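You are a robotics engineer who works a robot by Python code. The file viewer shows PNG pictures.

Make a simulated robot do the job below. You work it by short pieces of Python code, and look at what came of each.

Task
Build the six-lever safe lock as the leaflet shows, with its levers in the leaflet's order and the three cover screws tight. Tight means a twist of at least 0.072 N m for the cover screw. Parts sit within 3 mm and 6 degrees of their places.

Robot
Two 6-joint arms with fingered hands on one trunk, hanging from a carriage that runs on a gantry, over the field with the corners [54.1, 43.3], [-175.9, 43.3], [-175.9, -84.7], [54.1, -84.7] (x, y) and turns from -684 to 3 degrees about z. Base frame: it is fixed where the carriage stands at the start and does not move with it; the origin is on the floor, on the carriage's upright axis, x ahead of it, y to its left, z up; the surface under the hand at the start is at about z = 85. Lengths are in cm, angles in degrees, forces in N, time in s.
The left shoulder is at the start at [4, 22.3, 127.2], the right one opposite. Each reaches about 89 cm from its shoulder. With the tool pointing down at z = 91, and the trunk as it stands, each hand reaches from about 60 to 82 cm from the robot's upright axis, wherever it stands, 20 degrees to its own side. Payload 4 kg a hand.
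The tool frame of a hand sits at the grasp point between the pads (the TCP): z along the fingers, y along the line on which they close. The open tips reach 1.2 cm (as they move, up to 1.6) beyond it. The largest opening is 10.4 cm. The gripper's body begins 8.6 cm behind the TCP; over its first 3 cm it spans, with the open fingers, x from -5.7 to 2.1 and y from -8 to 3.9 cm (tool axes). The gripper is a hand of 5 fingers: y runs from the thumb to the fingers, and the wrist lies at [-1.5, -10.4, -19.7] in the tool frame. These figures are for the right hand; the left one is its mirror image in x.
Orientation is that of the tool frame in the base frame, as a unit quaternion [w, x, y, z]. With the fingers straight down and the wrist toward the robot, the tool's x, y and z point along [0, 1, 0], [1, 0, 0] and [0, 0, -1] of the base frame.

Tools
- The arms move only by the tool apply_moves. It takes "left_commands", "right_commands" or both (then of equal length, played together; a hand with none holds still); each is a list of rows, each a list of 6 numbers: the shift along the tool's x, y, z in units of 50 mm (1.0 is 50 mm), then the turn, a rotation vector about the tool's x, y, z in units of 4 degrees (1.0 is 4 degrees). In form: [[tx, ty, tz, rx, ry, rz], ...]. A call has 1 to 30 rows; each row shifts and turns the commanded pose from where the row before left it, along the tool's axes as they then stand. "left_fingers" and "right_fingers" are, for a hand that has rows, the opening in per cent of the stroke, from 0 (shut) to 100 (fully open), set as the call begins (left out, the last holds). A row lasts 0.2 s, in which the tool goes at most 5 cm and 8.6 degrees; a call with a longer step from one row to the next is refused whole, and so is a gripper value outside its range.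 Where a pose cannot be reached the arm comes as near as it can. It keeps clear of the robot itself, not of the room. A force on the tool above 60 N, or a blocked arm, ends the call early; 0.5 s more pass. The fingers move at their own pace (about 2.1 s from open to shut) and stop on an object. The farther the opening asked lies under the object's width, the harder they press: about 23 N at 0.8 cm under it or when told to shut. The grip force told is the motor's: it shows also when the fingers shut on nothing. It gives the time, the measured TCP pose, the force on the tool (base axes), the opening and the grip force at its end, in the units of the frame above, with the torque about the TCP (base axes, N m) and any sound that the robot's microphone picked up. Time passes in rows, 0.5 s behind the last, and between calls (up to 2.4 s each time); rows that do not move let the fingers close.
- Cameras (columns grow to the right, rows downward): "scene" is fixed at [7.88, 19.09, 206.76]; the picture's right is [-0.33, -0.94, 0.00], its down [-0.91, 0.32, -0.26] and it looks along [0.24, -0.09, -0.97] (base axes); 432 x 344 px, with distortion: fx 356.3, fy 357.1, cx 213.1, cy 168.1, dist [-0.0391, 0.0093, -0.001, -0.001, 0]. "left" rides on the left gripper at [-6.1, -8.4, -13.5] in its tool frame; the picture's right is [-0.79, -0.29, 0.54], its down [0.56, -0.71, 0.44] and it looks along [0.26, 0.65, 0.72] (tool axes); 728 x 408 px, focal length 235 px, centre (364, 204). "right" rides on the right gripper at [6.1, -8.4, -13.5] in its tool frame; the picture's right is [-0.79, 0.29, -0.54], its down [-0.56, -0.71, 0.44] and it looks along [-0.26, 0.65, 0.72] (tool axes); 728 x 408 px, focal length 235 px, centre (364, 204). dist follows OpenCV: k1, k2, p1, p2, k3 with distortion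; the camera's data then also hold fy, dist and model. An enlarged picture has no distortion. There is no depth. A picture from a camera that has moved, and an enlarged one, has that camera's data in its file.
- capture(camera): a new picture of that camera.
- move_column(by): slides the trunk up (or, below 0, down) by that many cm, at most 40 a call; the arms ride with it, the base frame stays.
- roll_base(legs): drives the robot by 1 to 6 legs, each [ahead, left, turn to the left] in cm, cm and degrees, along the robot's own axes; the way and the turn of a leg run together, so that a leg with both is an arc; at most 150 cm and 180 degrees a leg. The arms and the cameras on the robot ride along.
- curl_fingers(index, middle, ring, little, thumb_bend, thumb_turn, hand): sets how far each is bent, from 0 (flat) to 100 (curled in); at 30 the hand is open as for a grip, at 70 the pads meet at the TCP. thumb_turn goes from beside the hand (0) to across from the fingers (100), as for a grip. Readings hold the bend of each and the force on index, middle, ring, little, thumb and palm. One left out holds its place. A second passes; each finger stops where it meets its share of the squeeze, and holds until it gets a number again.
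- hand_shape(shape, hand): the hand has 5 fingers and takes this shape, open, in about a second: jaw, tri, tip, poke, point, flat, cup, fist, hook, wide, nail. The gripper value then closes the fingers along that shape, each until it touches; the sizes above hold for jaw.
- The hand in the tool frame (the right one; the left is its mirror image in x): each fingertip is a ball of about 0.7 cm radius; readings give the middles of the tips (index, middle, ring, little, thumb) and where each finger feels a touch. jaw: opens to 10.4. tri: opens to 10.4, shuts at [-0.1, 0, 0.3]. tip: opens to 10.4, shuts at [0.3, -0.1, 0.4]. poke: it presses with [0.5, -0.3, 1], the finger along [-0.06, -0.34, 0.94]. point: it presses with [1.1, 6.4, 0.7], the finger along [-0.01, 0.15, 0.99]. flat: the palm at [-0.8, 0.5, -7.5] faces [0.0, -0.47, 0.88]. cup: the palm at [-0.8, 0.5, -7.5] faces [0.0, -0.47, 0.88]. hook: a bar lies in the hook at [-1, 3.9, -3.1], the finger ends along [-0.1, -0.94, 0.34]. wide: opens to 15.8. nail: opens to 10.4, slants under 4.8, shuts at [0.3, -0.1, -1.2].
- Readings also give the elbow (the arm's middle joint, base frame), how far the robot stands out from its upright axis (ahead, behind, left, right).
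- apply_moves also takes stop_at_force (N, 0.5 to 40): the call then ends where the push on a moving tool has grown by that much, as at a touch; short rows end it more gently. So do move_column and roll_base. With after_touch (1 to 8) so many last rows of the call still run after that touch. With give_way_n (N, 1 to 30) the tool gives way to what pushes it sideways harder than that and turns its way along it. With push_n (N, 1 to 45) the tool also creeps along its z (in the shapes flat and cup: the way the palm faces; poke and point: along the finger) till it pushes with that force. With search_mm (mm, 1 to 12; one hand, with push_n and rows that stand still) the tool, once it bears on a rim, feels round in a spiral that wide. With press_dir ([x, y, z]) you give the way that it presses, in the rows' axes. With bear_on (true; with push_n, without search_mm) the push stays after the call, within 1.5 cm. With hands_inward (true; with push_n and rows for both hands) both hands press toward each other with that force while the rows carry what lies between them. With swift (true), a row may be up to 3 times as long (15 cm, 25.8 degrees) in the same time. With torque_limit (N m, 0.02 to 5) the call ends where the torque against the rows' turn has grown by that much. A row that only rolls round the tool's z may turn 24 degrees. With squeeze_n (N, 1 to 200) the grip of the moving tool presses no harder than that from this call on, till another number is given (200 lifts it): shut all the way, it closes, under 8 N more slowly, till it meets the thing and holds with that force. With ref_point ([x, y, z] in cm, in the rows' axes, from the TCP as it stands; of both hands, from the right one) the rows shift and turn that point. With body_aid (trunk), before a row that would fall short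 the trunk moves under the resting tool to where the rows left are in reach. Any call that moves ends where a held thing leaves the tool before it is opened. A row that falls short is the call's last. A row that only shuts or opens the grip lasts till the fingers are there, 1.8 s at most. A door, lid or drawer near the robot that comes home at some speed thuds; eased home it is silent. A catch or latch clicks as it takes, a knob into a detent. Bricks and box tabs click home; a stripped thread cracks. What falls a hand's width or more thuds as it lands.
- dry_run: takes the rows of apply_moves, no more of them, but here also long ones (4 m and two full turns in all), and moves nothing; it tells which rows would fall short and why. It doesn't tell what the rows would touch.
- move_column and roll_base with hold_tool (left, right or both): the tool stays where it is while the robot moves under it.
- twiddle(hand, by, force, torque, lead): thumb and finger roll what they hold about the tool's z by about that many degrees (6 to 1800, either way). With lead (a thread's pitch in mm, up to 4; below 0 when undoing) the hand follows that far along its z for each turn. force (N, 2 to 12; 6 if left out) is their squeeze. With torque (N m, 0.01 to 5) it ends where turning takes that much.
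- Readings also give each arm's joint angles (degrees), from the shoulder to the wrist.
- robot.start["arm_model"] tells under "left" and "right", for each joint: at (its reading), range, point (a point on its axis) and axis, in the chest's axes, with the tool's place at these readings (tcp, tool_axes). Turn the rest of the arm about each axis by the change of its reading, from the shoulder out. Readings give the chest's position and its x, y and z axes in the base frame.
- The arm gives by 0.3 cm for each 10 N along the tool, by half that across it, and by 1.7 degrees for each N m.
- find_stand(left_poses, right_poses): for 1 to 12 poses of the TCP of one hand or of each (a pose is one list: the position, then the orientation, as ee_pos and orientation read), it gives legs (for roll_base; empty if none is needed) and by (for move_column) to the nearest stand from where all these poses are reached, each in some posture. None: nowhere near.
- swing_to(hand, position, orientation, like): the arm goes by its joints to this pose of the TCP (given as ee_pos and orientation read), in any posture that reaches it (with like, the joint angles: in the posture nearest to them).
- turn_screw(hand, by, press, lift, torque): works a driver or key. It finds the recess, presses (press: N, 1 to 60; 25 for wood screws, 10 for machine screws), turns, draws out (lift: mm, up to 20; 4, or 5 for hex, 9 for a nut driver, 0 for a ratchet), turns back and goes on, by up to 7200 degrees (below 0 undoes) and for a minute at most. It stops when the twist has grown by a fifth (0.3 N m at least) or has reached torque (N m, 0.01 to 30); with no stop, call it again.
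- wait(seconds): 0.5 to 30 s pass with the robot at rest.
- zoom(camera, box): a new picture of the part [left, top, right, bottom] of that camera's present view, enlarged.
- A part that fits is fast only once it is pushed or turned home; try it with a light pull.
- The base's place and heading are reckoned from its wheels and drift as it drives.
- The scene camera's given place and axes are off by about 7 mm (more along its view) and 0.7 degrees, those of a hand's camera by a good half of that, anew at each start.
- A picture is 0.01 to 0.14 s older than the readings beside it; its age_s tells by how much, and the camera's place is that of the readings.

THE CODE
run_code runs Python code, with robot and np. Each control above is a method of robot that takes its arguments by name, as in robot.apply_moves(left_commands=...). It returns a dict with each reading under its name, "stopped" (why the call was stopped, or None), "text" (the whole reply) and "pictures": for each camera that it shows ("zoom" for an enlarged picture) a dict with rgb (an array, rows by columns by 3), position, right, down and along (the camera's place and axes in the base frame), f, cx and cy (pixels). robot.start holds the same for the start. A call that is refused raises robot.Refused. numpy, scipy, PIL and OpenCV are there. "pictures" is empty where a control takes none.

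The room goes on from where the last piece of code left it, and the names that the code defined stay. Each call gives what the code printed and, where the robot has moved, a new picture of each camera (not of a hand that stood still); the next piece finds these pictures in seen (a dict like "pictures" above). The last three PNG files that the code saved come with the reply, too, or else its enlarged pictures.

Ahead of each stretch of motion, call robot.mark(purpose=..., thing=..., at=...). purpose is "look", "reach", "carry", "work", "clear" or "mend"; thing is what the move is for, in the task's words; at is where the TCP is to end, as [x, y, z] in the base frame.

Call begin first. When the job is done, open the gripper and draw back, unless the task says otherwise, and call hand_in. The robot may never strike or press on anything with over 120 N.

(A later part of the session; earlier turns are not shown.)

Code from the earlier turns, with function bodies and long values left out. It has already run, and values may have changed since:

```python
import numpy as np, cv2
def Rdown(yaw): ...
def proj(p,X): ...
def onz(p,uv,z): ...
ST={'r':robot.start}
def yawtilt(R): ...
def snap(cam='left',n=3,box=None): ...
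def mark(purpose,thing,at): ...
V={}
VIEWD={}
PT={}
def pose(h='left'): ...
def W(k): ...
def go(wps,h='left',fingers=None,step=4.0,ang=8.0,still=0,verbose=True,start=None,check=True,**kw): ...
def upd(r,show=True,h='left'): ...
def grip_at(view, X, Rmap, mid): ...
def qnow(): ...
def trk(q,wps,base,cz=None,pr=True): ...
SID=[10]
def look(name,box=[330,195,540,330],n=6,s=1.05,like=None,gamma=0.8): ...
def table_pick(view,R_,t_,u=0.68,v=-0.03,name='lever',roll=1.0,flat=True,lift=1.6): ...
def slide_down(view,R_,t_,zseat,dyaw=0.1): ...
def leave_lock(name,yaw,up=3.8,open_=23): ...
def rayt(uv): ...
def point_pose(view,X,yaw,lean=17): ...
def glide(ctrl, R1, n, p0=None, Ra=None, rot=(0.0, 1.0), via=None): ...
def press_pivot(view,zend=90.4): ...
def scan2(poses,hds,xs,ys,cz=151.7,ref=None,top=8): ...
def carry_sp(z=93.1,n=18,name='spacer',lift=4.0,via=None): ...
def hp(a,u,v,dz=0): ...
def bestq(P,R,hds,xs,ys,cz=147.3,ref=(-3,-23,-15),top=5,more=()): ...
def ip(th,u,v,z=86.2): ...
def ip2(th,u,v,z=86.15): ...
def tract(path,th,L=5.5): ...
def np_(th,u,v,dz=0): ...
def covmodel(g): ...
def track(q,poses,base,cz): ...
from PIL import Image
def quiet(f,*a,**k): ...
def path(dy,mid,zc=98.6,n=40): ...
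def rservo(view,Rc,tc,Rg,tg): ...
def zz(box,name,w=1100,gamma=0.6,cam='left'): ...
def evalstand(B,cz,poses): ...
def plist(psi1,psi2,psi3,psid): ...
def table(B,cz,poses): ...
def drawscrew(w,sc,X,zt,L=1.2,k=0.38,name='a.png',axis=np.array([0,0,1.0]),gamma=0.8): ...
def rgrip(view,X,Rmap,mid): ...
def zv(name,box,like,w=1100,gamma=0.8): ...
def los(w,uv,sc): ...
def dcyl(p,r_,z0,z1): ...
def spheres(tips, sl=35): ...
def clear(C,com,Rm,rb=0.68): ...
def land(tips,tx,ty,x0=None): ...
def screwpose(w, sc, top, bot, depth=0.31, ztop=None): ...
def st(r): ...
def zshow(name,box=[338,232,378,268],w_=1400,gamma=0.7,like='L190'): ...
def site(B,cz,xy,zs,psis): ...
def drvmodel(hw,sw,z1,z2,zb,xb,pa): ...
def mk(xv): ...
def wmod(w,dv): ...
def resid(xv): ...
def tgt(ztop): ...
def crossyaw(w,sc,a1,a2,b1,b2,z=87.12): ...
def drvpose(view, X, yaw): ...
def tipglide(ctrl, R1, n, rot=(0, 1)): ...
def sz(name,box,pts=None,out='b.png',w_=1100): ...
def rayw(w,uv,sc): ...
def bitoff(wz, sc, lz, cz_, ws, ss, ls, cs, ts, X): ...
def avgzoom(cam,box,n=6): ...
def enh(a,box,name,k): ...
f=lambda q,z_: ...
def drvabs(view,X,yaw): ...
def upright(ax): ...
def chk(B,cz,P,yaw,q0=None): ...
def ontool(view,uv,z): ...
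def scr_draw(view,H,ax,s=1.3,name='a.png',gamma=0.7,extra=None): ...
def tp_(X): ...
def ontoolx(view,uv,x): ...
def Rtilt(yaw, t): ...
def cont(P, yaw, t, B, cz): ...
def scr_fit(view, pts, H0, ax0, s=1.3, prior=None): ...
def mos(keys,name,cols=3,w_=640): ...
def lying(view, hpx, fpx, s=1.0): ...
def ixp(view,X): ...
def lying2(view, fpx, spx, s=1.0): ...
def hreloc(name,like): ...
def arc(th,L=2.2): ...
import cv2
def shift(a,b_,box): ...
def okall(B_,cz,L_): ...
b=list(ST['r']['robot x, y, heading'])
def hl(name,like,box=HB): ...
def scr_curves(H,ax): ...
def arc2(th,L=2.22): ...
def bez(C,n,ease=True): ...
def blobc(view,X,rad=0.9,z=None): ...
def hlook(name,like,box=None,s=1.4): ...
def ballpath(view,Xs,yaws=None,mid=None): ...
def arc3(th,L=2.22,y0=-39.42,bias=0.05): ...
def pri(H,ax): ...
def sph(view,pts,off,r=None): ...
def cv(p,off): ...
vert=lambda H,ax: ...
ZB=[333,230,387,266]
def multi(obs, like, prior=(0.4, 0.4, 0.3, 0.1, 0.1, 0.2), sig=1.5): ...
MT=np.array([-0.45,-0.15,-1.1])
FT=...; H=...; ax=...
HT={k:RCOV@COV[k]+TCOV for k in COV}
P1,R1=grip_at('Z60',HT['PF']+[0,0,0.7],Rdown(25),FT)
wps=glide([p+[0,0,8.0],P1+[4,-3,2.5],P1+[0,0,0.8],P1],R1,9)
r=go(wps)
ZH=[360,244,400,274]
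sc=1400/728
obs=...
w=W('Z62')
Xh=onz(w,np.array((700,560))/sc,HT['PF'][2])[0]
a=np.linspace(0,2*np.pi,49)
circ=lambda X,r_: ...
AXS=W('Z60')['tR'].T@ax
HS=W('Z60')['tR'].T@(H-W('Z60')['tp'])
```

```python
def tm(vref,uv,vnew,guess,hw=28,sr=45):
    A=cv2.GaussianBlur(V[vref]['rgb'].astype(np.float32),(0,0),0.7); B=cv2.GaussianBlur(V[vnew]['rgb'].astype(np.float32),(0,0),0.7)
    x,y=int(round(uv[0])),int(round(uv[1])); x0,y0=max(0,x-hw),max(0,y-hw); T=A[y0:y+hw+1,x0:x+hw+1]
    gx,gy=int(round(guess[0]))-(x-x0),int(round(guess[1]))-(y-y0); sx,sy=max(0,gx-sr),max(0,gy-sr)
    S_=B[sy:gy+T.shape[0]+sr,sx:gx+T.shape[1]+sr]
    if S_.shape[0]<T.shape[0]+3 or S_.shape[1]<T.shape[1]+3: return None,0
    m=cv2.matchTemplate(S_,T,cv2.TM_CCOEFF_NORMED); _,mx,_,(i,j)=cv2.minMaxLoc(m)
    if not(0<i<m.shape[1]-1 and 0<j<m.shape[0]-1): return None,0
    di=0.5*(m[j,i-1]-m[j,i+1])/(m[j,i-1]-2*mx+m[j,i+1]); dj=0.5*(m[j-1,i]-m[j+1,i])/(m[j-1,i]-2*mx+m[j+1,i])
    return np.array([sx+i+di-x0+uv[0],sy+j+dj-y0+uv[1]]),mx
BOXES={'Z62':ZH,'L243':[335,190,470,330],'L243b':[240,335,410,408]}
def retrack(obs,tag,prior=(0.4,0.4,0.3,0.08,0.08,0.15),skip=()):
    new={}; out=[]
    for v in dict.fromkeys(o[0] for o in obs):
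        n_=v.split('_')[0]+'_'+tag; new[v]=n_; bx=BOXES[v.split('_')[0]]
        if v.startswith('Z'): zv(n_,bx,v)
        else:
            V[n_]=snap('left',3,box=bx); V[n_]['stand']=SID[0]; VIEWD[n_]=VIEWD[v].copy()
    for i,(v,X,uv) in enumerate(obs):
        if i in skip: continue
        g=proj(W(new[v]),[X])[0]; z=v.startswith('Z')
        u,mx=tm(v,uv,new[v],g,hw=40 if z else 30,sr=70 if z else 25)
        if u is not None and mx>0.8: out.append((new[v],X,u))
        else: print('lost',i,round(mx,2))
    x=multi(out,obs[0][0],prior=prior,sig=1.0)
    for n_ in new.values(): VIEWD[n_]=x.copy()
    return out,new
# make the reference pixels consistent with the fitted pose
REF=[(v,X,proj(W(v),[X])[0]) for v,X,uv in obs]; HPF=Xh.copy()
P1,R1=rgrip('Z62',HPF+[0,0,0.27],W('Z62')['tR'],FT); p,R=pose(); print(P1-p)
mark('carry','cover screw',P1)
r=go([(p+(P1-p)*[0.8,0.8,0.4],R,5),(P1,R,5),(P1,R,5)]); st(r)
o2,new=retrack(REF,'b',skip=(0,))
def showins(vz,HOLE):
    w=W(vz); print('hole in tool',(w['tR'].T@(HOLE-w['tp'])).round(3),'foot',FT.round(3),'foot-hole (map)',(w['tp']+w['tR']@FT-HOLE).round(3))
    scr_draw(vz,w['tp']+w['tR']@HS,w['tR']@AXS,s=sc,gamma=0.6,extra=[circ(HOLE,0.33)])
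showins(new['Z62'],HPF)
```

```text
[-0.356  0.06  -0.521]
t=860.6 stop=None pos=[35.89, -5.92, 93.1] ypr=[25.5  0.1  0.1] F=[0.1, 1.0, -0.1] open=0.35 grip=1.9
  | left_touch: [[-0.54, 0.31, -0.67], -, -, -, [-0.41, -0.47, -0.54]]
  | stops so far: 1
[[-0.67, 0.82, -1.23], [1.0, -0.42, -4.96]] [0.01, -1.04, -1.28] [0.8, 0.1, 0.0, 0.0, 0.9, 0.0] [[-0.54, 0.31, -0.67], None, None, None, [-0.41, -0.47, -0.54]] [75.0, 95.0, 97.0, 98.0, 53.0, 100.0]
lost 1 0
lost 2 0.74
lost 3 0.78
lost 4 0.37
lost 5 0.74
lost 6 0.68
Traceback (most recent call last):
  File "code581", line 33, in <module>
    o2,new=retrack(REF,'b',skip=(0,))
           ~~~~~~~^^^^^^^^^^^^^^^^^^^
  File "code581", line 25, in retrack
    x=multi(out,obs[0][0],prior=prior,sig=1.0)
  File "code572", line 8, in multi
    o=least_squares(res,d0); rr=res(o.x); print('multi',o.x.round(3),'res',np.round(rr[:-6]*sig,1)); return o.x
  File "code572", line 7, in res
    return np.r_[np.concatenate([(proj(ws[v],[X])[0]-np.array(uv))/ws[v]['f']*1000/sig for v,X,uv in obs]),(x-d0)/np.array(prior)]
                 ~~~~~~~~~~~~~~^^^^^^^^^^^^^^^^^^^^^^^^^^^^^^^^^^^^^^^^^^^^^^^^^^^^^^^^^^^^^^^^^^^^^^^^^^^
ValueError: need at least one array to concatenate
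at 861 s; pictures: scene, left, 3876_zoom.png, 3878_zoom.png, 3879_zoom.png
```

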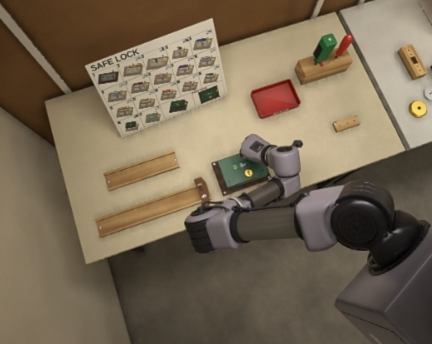

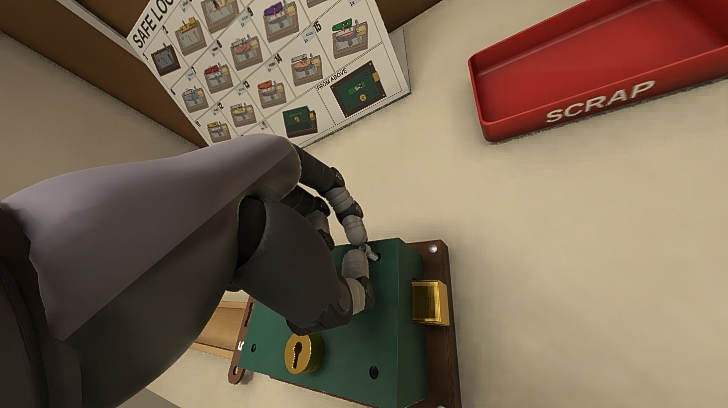

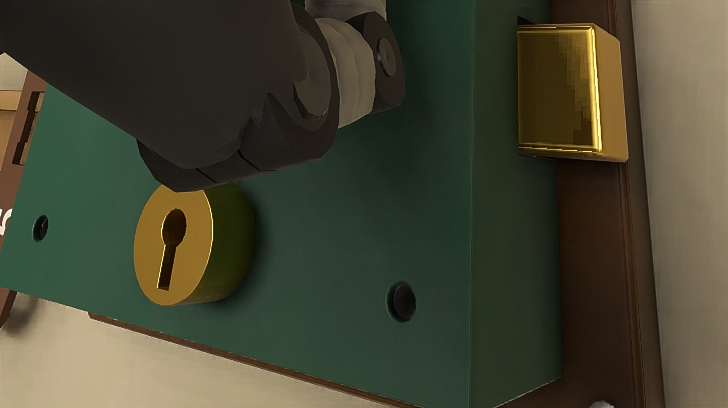

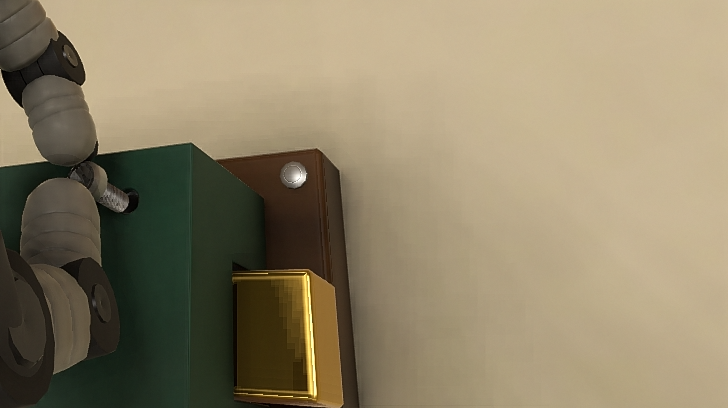

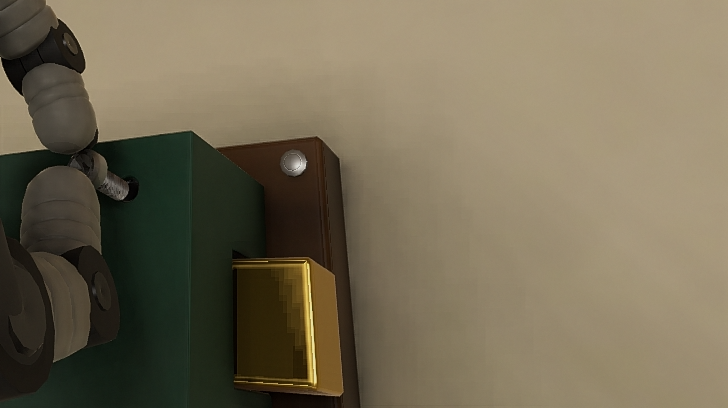

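```python
def retrack(obs,tag,prior=(0.4,0.4,0.3,0.08,0.08,0.15),skip=(),extra=()):
    new={}; out=[]
    for v in dict.fromkeys([o[0] for o in obs]+list(extra)):
        n_=v.split('_')[0]+'_'+tag; new[v]=n_; bx=BOXES[v.split('_')[0]]
        if v.startswith('Z'): zv(n_,bx,v)
        else:
            V[n_]=snap('left',4,box=bx); V[n_]['stand']=SID[0]; VIEWD[n_]=VIEWD[v].copy()
    for i,(v,X,uv) in enumerate(obs):
        if i in skip: continue
        g=proj(W(new[v]),[X])[0]; z=v.startswith('Z')
        u,mx=tm(v,uv,new[v],g,hw=40 if z else 30,sr=70 if z else 25)
        if u is not None and mx>0.8: out.append((new[v],X,u))
        else: print('lost',i,round(mx,2))
    x=multi(out,obs[0][0],prior=prior,sig=1.0)
    for n_ in new.values(): VIEWD[n_]=x.copy()
    return out,new
def showins(vz,HOLE):
    w=W(vz); print('hole in tool',(w['tR'].T@(HOLE-w['tp'])).round(3),'foot',FT.round(3),'foot-hole (map)',(w['tp']+w['tR']@FT-HOLE).round(3))
    scr_draw(vz,w['tp']+w['tR']@HS,w['tR']@AXS,s=sc,gamma=0.6,extra=[circ(HOLE,0.33)])
REF=[(v,X,proj(W(v),[X])[0]) for v,X in [('L243',HT['kFR']),('L243',PT['wFR']),('L243',HT['bFR']),('L243b',HT['PN']),('L243b',HT['PL']),('L243b',HT['boss'])]]
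o2,new=retrack(REF,'b',extra=['Z62'])
showins(new['Z62'],HPF)
```

```text
multi [ 0.228  0.18  -0.008 -0.156  0.494 -0.246] res [ 0.6 -0.5 -0.1 -0.2 -0.4  1.  -0.1 -0.4  0.1  0.  -0.1  0.3]
hole in tool [-0.593 -0.115  0.94 ] foot [-0.533 -0.206  0.711] foot-hole (map) [-0.105  0.016  0.23 ]
at 861 s; pictures: a.png
```

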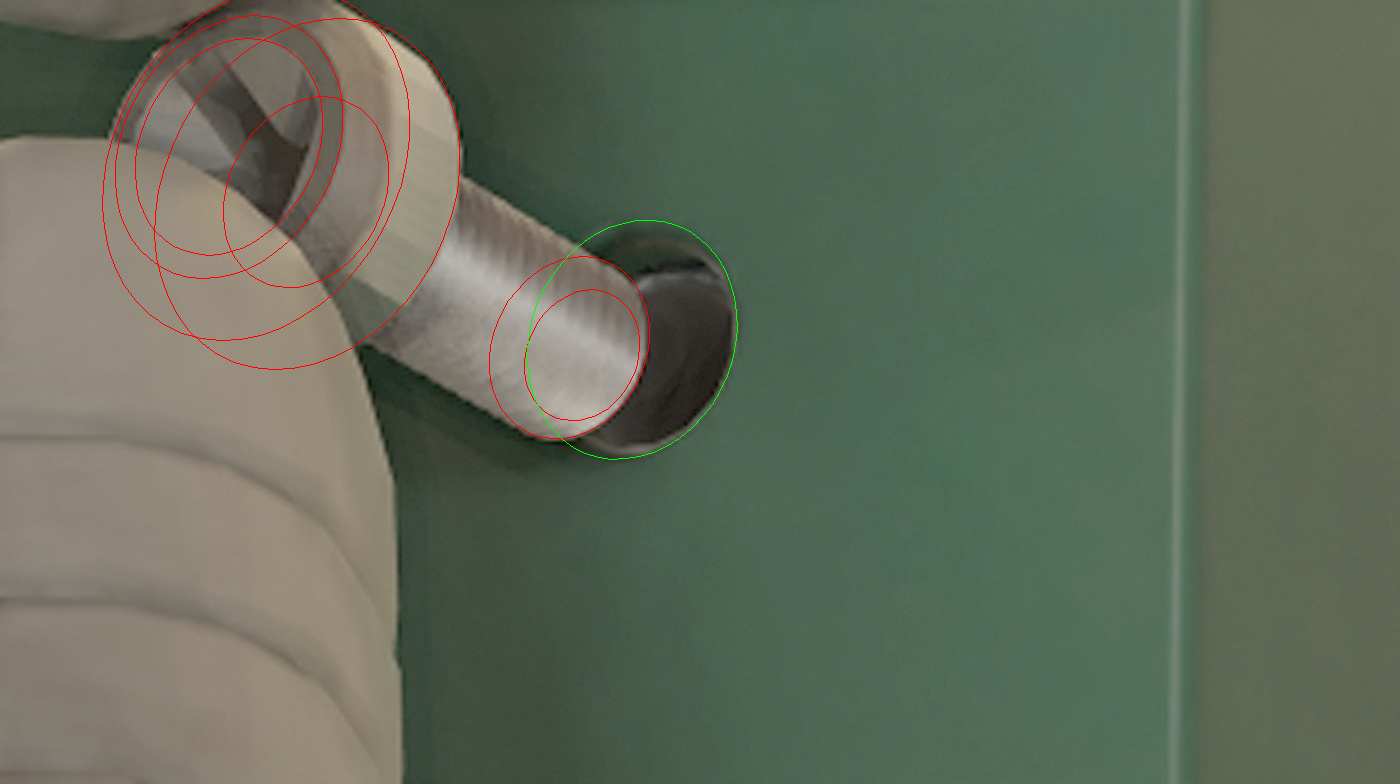

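```python
p,R=pose()
r=go([(p+[0.09,-0.015,-0.06],R,5),(p+[0.09,-0.015,-0.2],R,5),(p+[0.09,-0.015,-0.35],R,5)]); st(r)
o2,new=retrack(REF,'c',extra=['Z62'])
showins(new['Z62'],HPF)
```

```text
t=861.5 stop=None pos=[36.01, -5.85, 92.63] ypr=[25.4  0.1  0.1] F=[0.1, 0.0, 0.2] open=0.35 grip=1.4
  | left_touch: [[-0.49, 0.32, -0.65], -, -, -, [-0.43, -0.43, -0.58]]
  | stops so far: 1
[[-0.67, 0.82, -1.23], [1.0, -0.42, -4.96]] [0.01, -1.04, -1.28] [0.9, 0.0, 0.0, 0.0, 0.8, 0.0] [[-0.49, 0.32, -0.65], None, None, None, [-0.43, -0.43, -0.58]] [75.0, 95.0, 97.0, 98.0, 53.0, 100.0]
multi [ 0.132  0.154  0.084 -0.137  0.504 -0.223] res [ 0.7 -0.4 -0.1 -0.3 -0.5  1.   0.  -0.2 -0.2  0.3 -0.  -0.1]
hole in tool [-0.523 -0.155  0.555] foot [-0.533 -0.206  0.711] foot-hole (map) [-0.043 -0.031 -0.155]
at 862 s; pictures: scene, left, a.png
```

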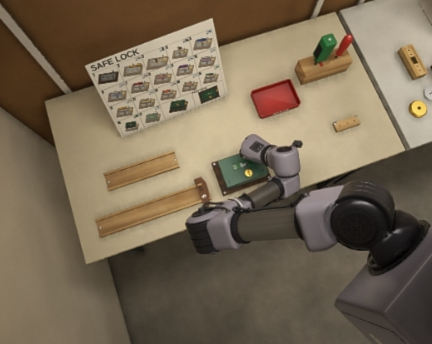

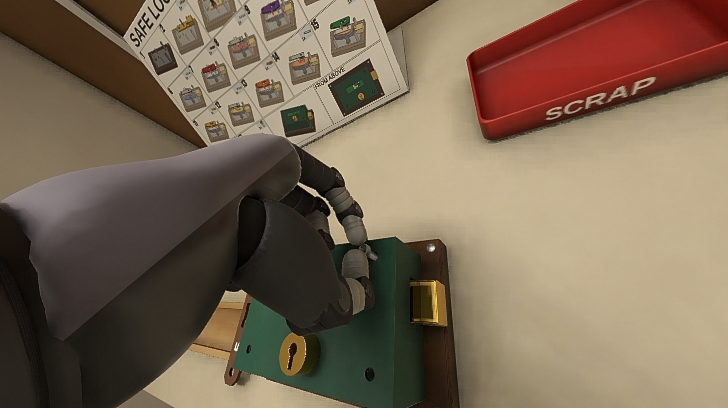

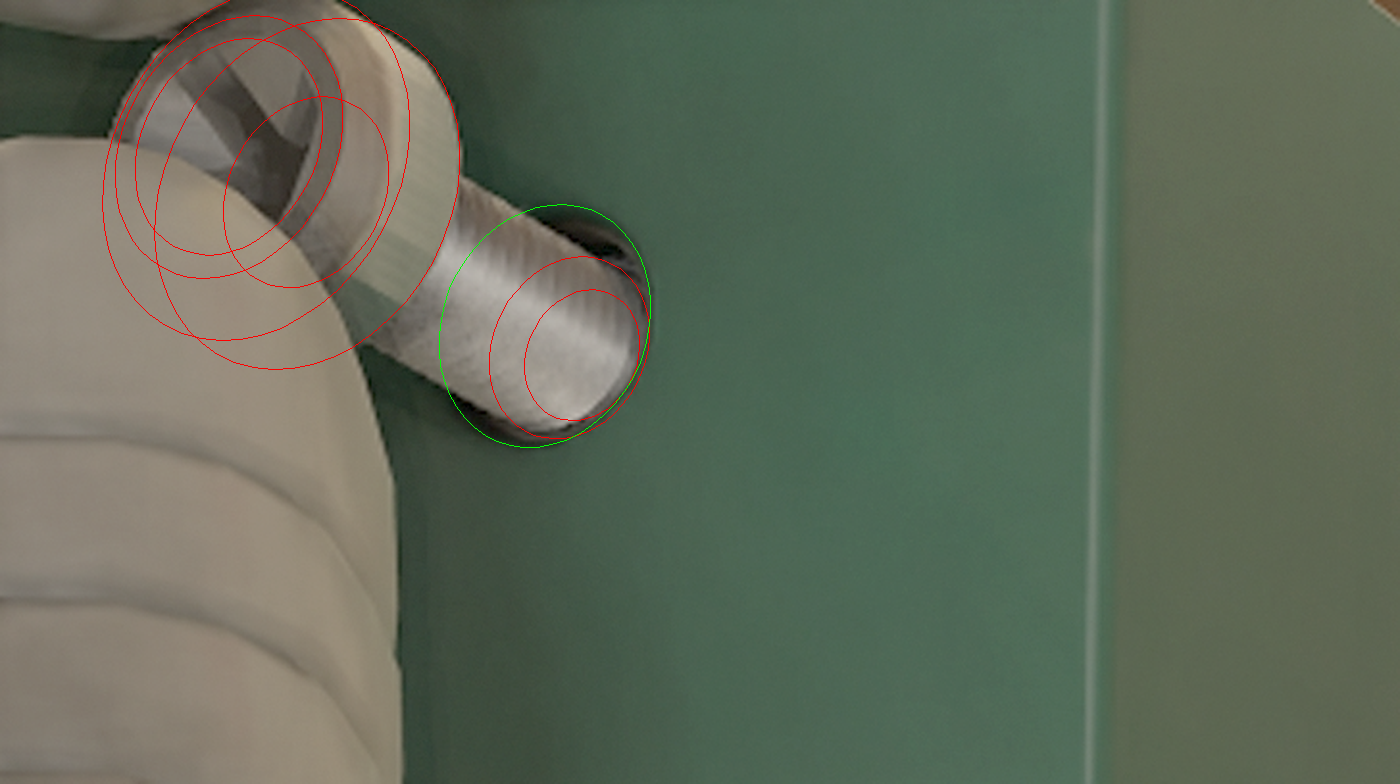

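```python
p,R=pose()
r=go([(p+[0.03,0.02,-0.1],R,5),(p+[0.03,0.02,-0.2],R,5),(p+[0.03,0.02,-0.3],R,5)]); st(r)
o2,new=retrack(REF,'d',extra=['Z62'])
showins(new['Z62'],HPF)
```

```text
t=862.6 stop=None pos=[35.98, -5.88, 92.38] ypr=[25.6  0.1 -0.1] F=[-0.1, -0.2, -0.6] open=0.35 grip=1.7
  | left_touch: [[-0.45, 0.27, -0.56], -, -, -, [-0.38, -0.55, -0.48]]
  | stops so far: 1
[[-0.67, 0.82, -1.23], [1.0, -0.42, -4.96]] [0.01, -1.04, -1.28] [0.9, 0.0, 0.0, 0.0, 0.7, 0.0] [[-0.45, 0.27, -0.56], None, None, None, [-0.38, -0.55, -0.48]] [75.0, 95.0, 97.0, 98.0, 53.0, 100.0]
lost 4 0
multi [ 0.109  0.143  0.086 -0.149  0.501 -0.206] res [ 0.4 -0.7 -0.1 -0.2 -0.2  1.3  0.1 -0.6 -0.3  0.6]
hole in tool [-0.533 -0.201  0.183] foot [-0.533 -0.206  0.711] foot-hole (map) [-0.009 -0.002 -0.528]
at 863 s; pictures: scene, left, a.png
```

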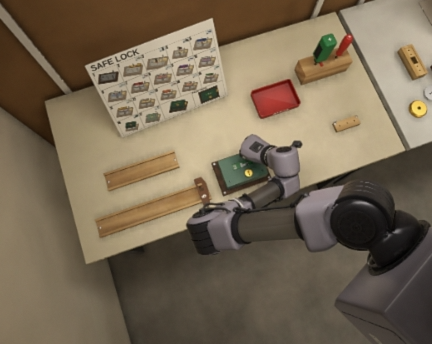

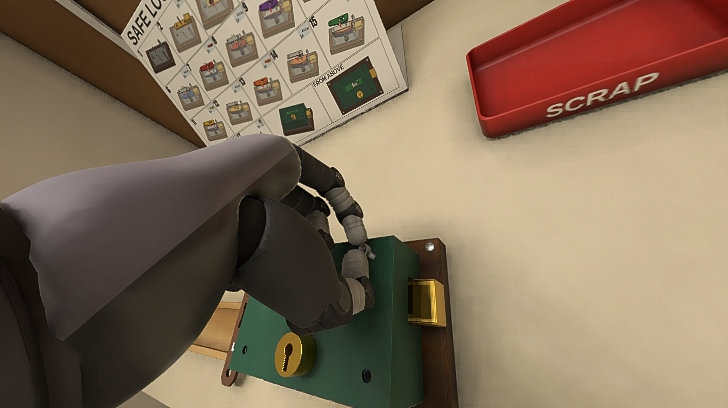

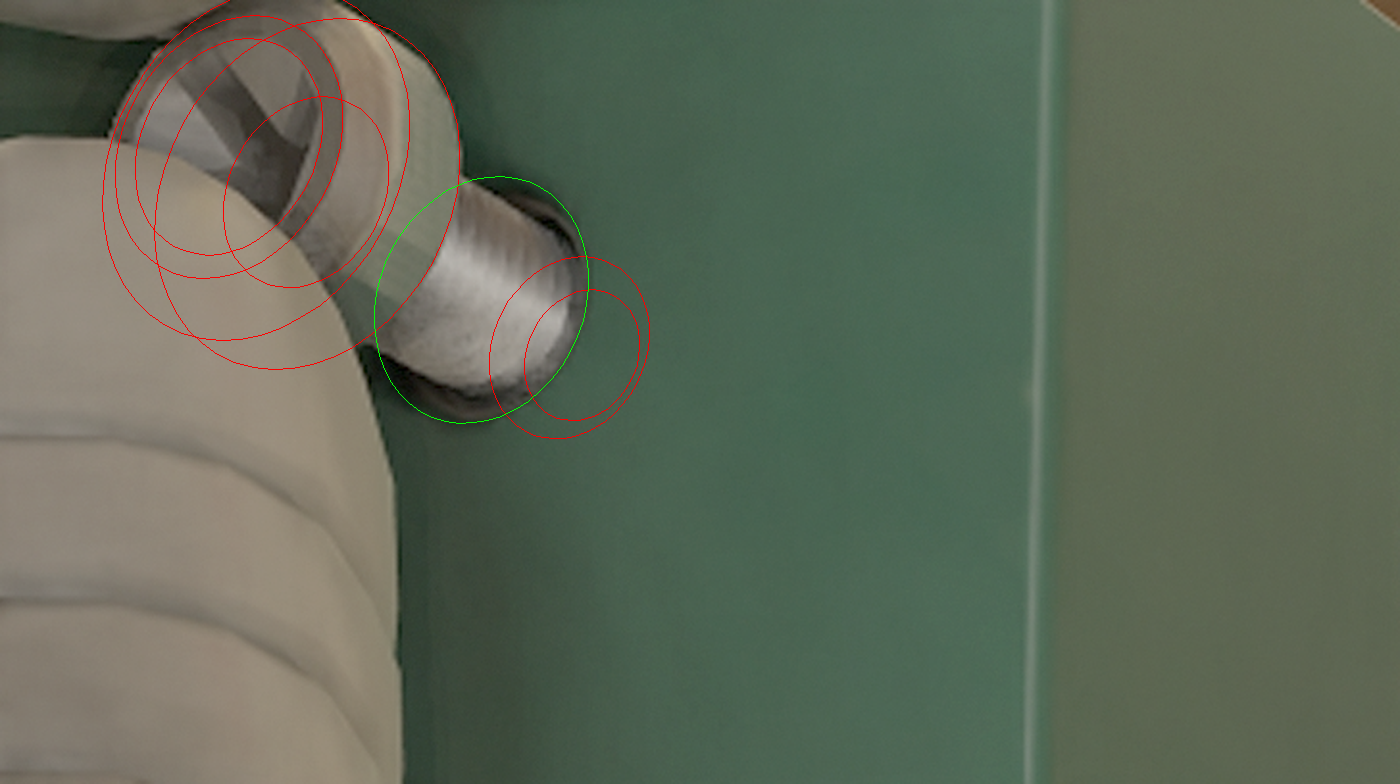

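```python
p,R=pose()
r=go([(p+[0,0,-0.1],R,5),(p+[0,0,-0.2],R,5),(p+[0,0,-0.28],R,5)]); st(r)
o2,new=retrack(REF,'e',extra=['Z62'])
showins(new['Z62'],HPF)
```

```text
t=863.6 stop=None pos=[35.95, -5.77, 92.2] ypr=[25.6  0.1 -0.1] F=[0.1, -0.5, -0.7] open=0.34 grip=1.7
  | left_touch: [[-0.58, 0.29, -0.6], -, -, -, [-0.41, -0.67, -0.49]]
  | stops so far: 1
[[-0.67, 0.82, -1.23], [1.0, -0.42, -4.96]] [0.01, -1.04, -1.28] [0.5, 0.1, 0.0, 0.0, 0.9, 0.0] [[-0.58, 0.29, -0.6], None, None, None, [-0.41, -0.67, -0.49]] [75.0, 95.0, 97.0, 98.0, 53.0, 100.0]
lost 4 0
multi [ 0.166  0.163  0.097 -0.158  0.513 -0.288] res [ 0.1 -0.8  0.  -0.4 -0.2  1.7  0.1 -0.1 -0.2 -0.1]
hole in tool [-0.599 -0.235 -0.058] foot [-0.533 -0.206  0.711] foot-hole (map) [-0.008  0.072 -0.768]
at 864 s; pictures: scene, a.png
```

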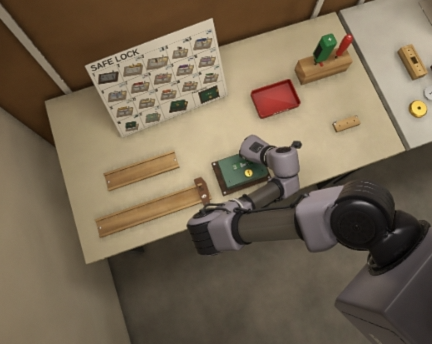

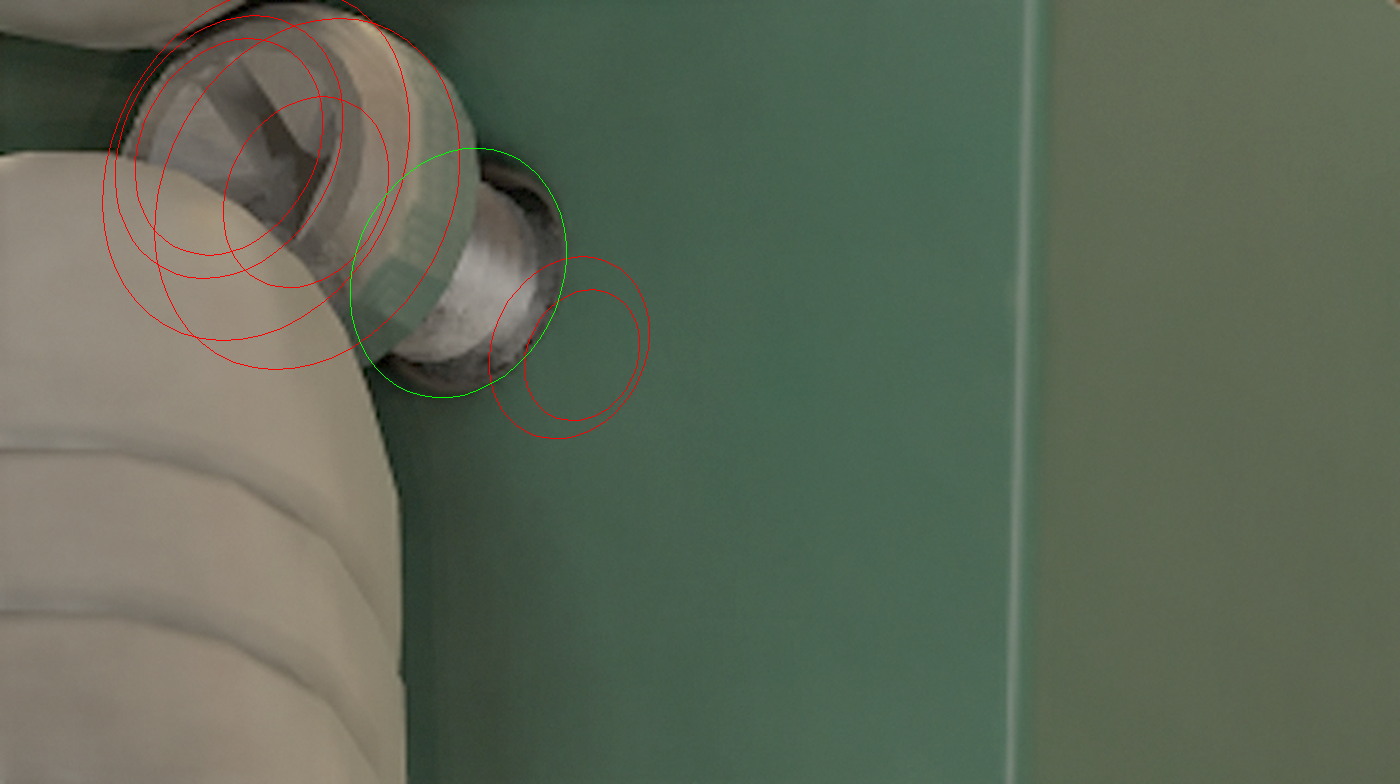

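```python
mark('clear','cover screw',pose()[0])
r=upd(robot.apply_moves(left_commands=[[0]*6]*2,left_fingers=18,squeeze_n=200)); st(r)
o2,new=retrack(REF,'f',extra=['Z62'])
showins(new['Z62'],HPF)
```

```text
t=865.2 stop=None pos=[35.98, -5.78, 92.21] ypr=[25.6  0.1 -0.1] F=[-0.15, -0.02, 0.04] open=1.78 grip=0.2
  | stops so far: 1
[[-0.65, 1.56, -1.19], [1.02, -0.38, -4.67]] [0.0, -1.62, -1.23] [0.1, 0.0, 0.1, 0.1, 0.1, 0.1] None [72.0, 93.0, 95.0, 96.0, 50.0, 100.0]
lost 4 0
multi [ 0.163  0.16   0.057 -0.148  0.509 -0.298] res [ 0.3 -0.7  0.1 -0.3 -0.7  1.4  0.3  0.1 -0.2 -0.4]
hole in tool [-0.571 -0.255 -0.089] foot [-0.533 -0.206  0.711] foot-hole (map) [ 0.021  0.055 -0.8  ]
at 865 s; pictures: scene, left, a.png
```

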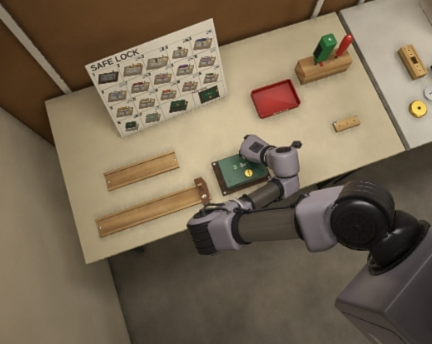

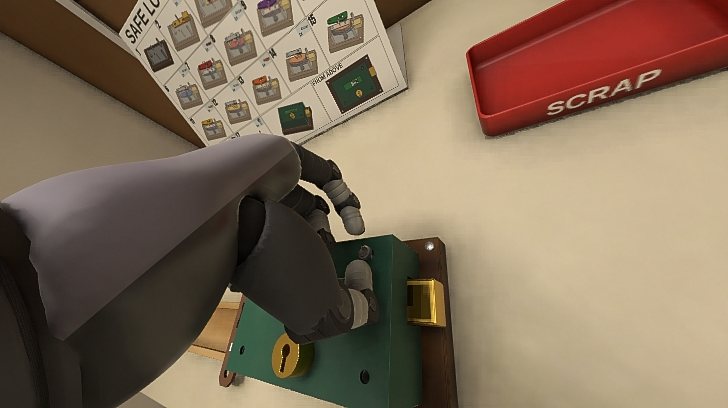

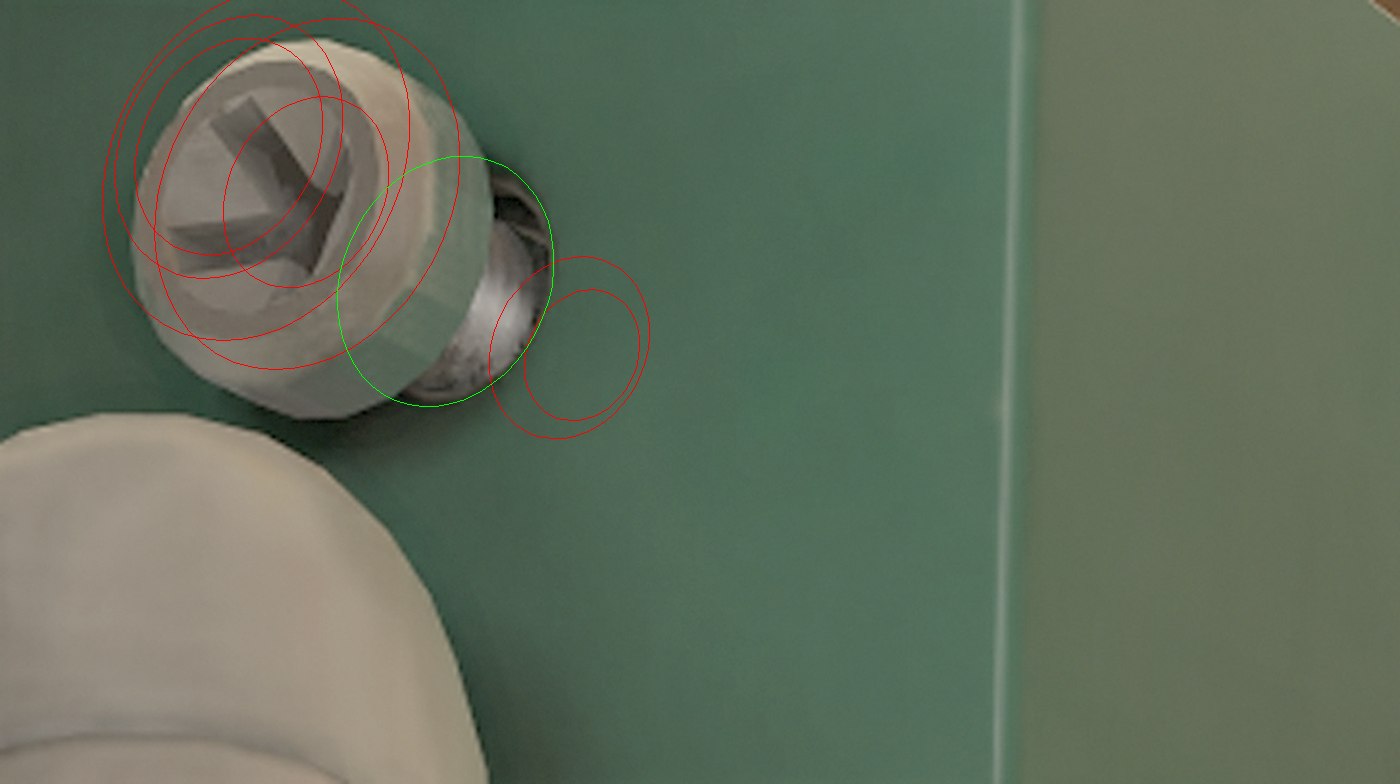

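```python
pts={0:[(165,228),(205,120),(255,96),(300,92),(348,150),(345,200),(313,272),(270,303),(200,300)],1:[(145,230),(180,125),(280,60),(350,95),(374,175),(340,280),(255,335),(175,315)],2:[(130,245),(142,170),(220,68),(315,38),(150,330)],3:[(490,175),(494,230),(470,315),(400,398),(320,419),(460,115)]}
def thru(H,ax):
    X=H+ax*(HPF[2]-0.2-H[2])/ax[2]; return list((X-HPF)[:2]*150)
Hs_,axs_=scr_fit('Z62_f',pts,HPF+[0,0,0.9],np.array([0,0,-1.]),s=sc,prior=thru); print((Hs_-HPF).round(2),axs_.round(3)); scr_draw('Z62_f',Hs_,axs_,s=sc)
SEAT={'PF':(Hs_,axs_)}
w=W('L239'); S3=onz(w,np.array((234,391))/1.4,87.2)[0]; print(S3)
P1,R1=grip_at('L239',S3+[0,0,1.6],Rdown(60),MT); p,R=pose()
wps=glide([p+[0,0,5],p+[2,-8,5],P1+[1,6,6],P1+[0,0,3],P1],R1,16,rot=(0.3,1))
for P,R_,_ in wps: print((P+R_@MT).round(1),end=' ')
trk(qnow(),wps,b)
```

```text
rms 1.9 in tool [-0.55 -0.3  -0.98] [-0.01  0.03  1.  ]
[-0.04 -0.    0.89] [ 0.023  0.003 -1.   ]
[ 38.451 -39.541  87.2  ]
[36.1 -6.3 93.7] [36.2 -6.6 94.5] [36.4 -7.4 95.4] [36.6 -8.9 96.1] [ 37.  -11.4  96.6] [ 37.4 -14.9  96.6] [ 37.9 -19.1  96.3] [ 38.3 -23.7  95.6] [ 38.6 -28.2  94.7] [ 38.7 -32.3  93.7] [ 38.8 -35.4  92.6] [ 38.7 -37.6  91.5] [ 38.7 -38.9  90.5] [ 38.7 -39.6  89.7] [ 38.7 -39.8  89.2] [ 38.7 -39.8  88.8] q [ 27.   0.  43. -30. -93. 129.] margin 18 J2min 0 err 0.00 ymax 18 maxstep 9
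at 865 s; pictures: a.png
```

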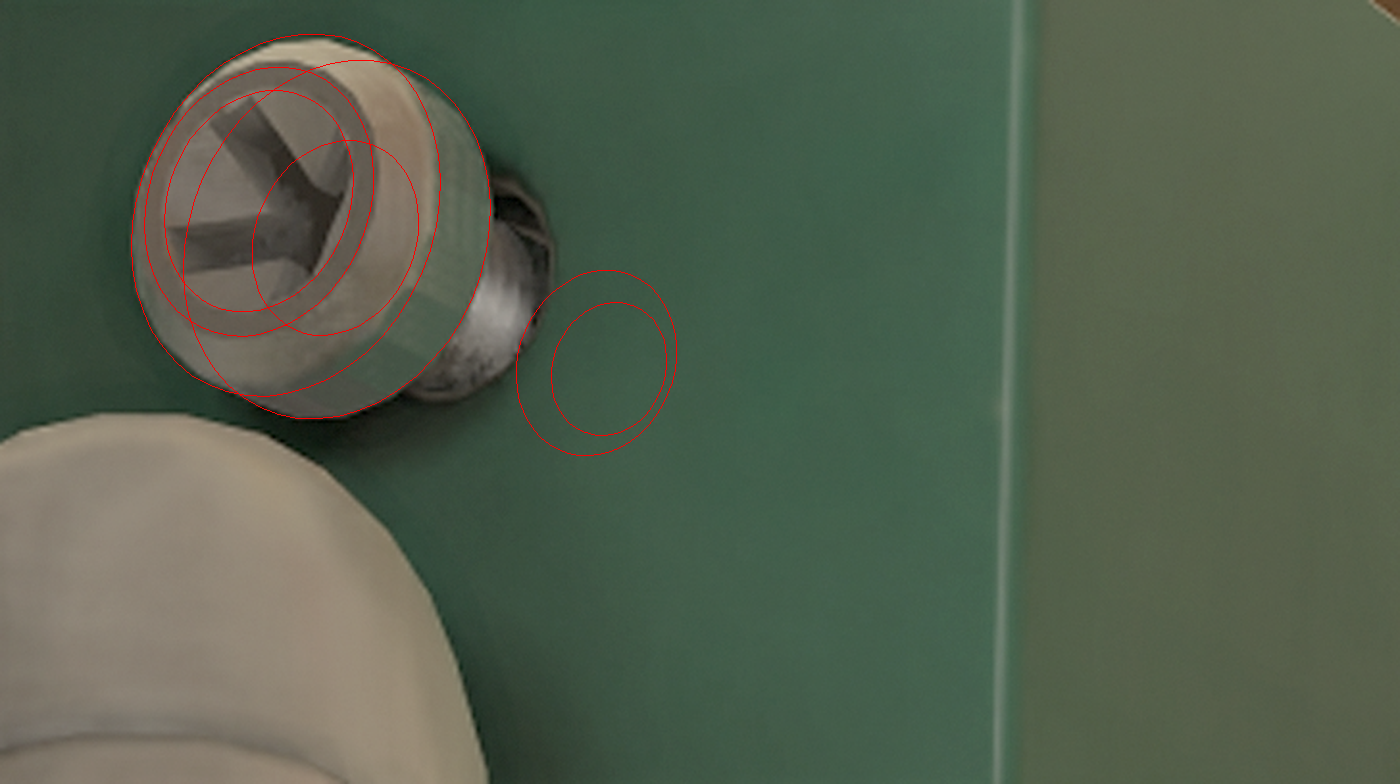

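```python
P1,R1=grip_at('L239',S3+[0,0,1.5],Rdown(66),MT); p,R=pose()
wps=glide([p+[0,0,6],p+[2,-8,4],P1+[1,6,6],P1+[0,0,3],P1],R1,16,rot=(0.3,1))
trk(qnow(),wps,b)
mark('reach','cover screw',P1)
r=go(wps,fingers=18,still=1); st(r)
look('L244',box=[335,215,520,400],n=4,s=1.2,like='L239',gamma=0.7)
w=W('L244'); print({k:(proj(w,[PT[k]])[0]*1.2).round(0).tolist() for k in ('H1','H2','H3','HFLt','HFRt','HFRb','Hs1','Hs2')})
```

```text
q [ 30.   1.  38. -27. -94. 134.] margin 17 J2min 1 err 0.00 ymax 18 maxstep 9
t=869.0 stop=None pos=[38.43, -39.48, 87.64] ypr=[66.3  0.1 -0. ] F=[-0.2, 0.7, -0.1] open=1.8 grip=0.0
  | stops so far: 1
[[-0.65, 1.56, -1.19], [1.02, -0.38, -4.67]] [0.0, -1.62, -1.23] [0.0, 0.0, 0.0, 0.0, 0.0, 0.0] None [72.0, 93.0, 95.0, 96.0, 50.0, 100.0]
{'H1': [156.0, 370.0], 'H2': [299.0, 535.0], 'H3': [491.0, 761.0], 'HFLt': [159.0, 195.0], 'HFRt': [754.0, 783.0], 'HFRb': [774.0, 770.0], 'Hs1': [150.0, 243.0], 'Hs2': [667.0, 783.0]}
at 869 s; pictures: scene, left, a.png
```

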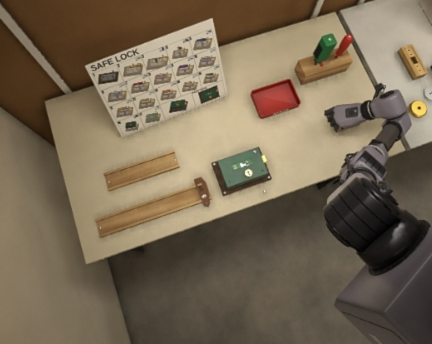

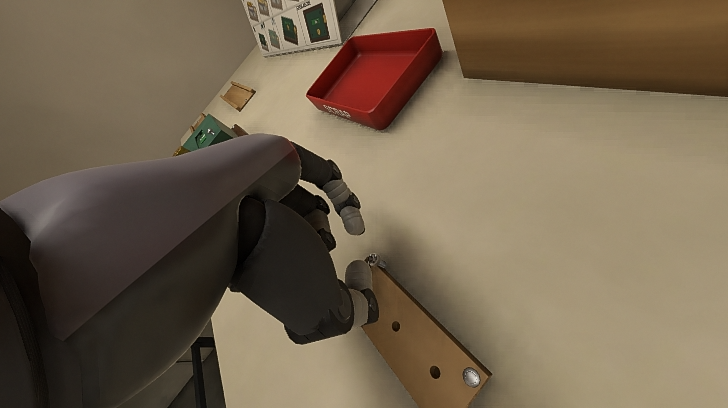

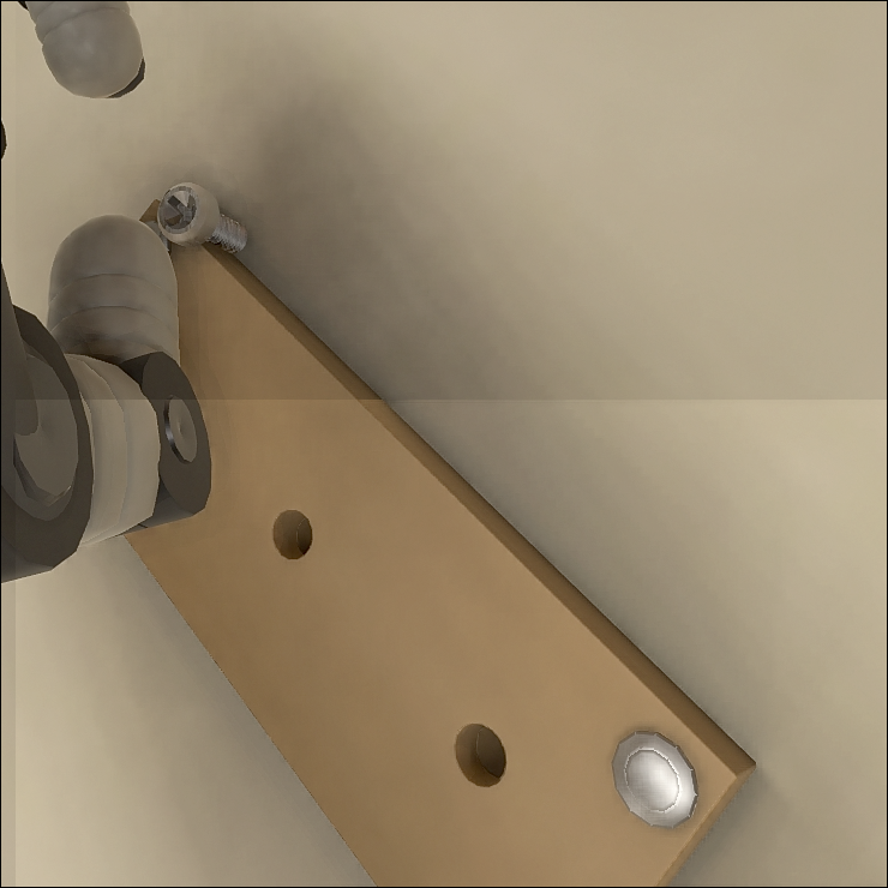

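```python
ob=[('L244',PT[k],np.array(v)/1.2) for k,v in {'H2':(293,534.5),'H3':(481,755),'HFLt':(157,198),'HFRt':(738,774),'HFRb':(757,764),'Hs2':(654,779)}.items()]
multi(ob,'L239',prior=(0.5,0.5,0.2,0.2,0.2,0.5),sig=1.5)
BOXES['L244']=[335,215,520,400]; BOXES['Z63']=ZB
sc=zshow('Z63',box=[345,240,399,276],like='L244'); w=W('Z63'); print(w['tp'])
scr_draw('Z63',S3,np.array([0,0,-1.]),s=sc)
```

```text
multi [-0.113  0.117  0.192 -0.046 -0.014 -0.007] res [ 0.2 -0.3  0.2 -0.1 -0.6  0.3  0.1  1.9  1.   0.4 -1.  -2.2]
[ 38.256 -39.267  87.97 ]
at 869 s; pictures: a.png
```

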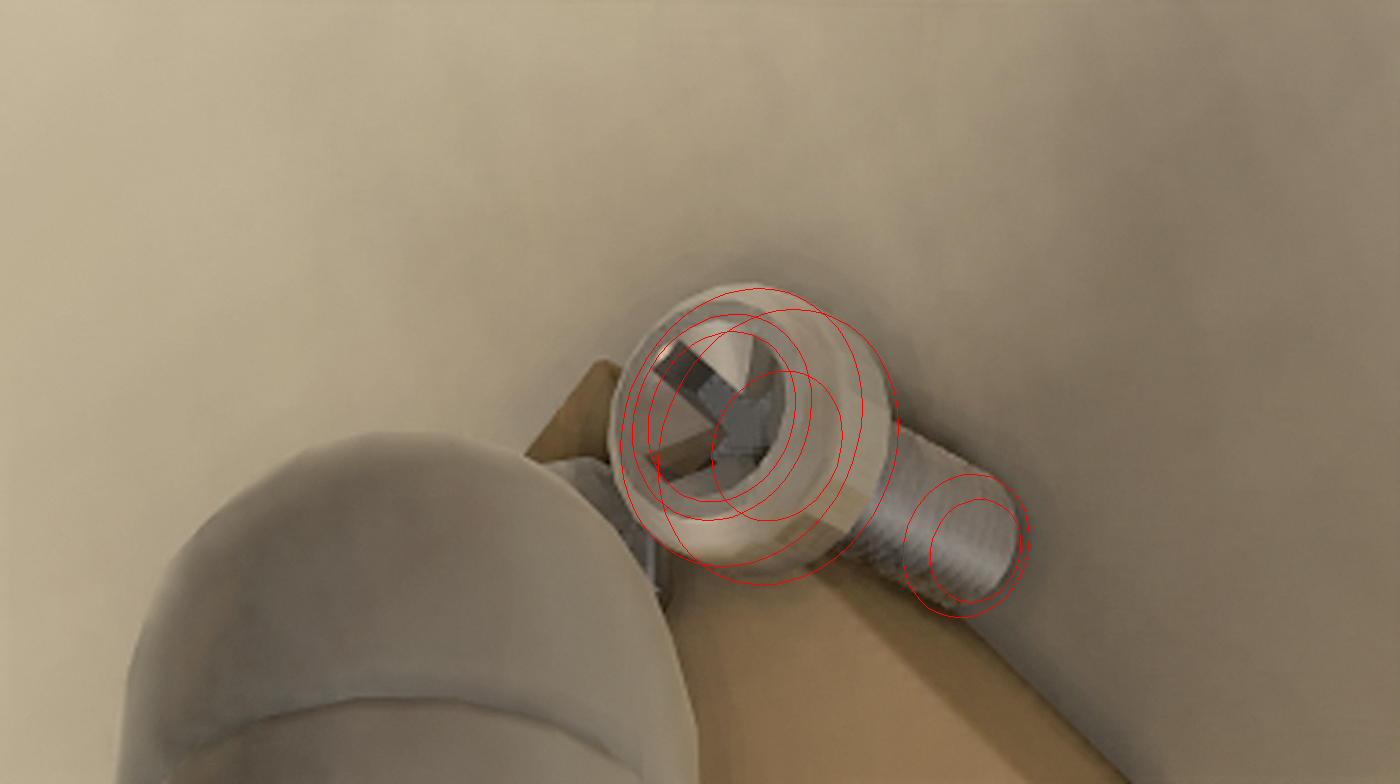

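```python
S3=onz(w,np.array((712,411))/sc,87.22)[0]; print(S3,(w['tR'].T@(S3-w['tp'])).round(2))
REF3=[('L244',X,proj(W('L244'),[X])[0]) for X in (PT['H2'],PT['H3'],PT['Hs2'],PT['HFRt'])]
P1,R1=rgrip('Z63',S3,w['tR'],np.array([-0.5,-0.13,-0.8])); p,R=pose(); print(P1-p)
r=go([(p+(P1-p)*[0.6,0.6,0.3],R,5),(p+(P1-p)*[1,1,0.6],R,5),(p+(P1-p)*[1,1,0.85],R,5),(P1,R,5),(P1,R,5)],fingers=14); st(r)
def retrack(obs,tag,prior=(0.4,0.4,0.3,0.08,0.08,0.15),skip=(),extra=(),thr=0.75):
    new={}; out=[]
    for v in dict.fromkeys([o[0] for o in obs]+list(extra)):
        n_=v.split('_')[0]+'_'+tag; new[v]=n_; bx=BOXES[v.split('_')[0]]
        if v.startswith('Z'): zv(n_,bx,v)
        else:
            V[n_]=snap('left',4,box=bx); V[n_]['stand']=SID[0]; VIEWD[n_]=VIEWD[v].copy()
    for i,(v,X,uv) in enumerate(obs):
        if i in skip: continue
        g=proj(W(new[v]),[X])[0]; z=v.startswith('Z')
        u,mx=tm(v,uv,new[v],g,hw=40 if z else 34,sr=70 if z else 30)
        if u is not None and mx>thr: out.append((new[v],X,u))
        else: print('lost',i,round(mx,2))
    x=multi(out,obs[0][0],prior=prior,sig=1.0) if len(out)>=2 else VIEWD[obs[0][0]]
    for n_ in new.values(): VIEWD[n_]=x.copy()
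    return out,new
o2,new=retrack(REF3,'b',extra=['Z63'])
w=W(new['Z63']); print(w['tp'],'head in tool',(w['tR'].T@(S3-w['tp'])).round(2)); scr_draw(new['Z63'],S3,np.array([0,0,-1.]),s=sc)
```

```text
[ 38.446 -39.513  87.22 ] [-0.27 -0.15  0.75]
[-0.214  0.075 -1.55 ]
t=870.1 stop=None pos=[38.22, -39.43, 86.13] ypr=[66.3  0.1 -0.1] F=[0.9, -0.5, -1.0] open=1.39 grip=0.0
  | stops so far: 1
[[-0.73, 1.28, -1.27], [1.02, -0.38, -4.67]] [-0.17, -1.47, -1.34] [0.0, 0.0, 0.1, 0.1, 0.0, 0.0] None [73.0, 93.0, 95.0, 96.0, 50.0, 100.0]
multi [-0.258  0.179  0.271 -0.054 -0.016 -0.12 ] res [ 0.4 -0.1 -0.  -0.5 -1.3 -0.3  1.   0.7]
[ 38.037 -39.146  86.415] head in tool [-0.52 -0.17 -0.8 ]
at 870 s; pictures: scene, left, a.png
```

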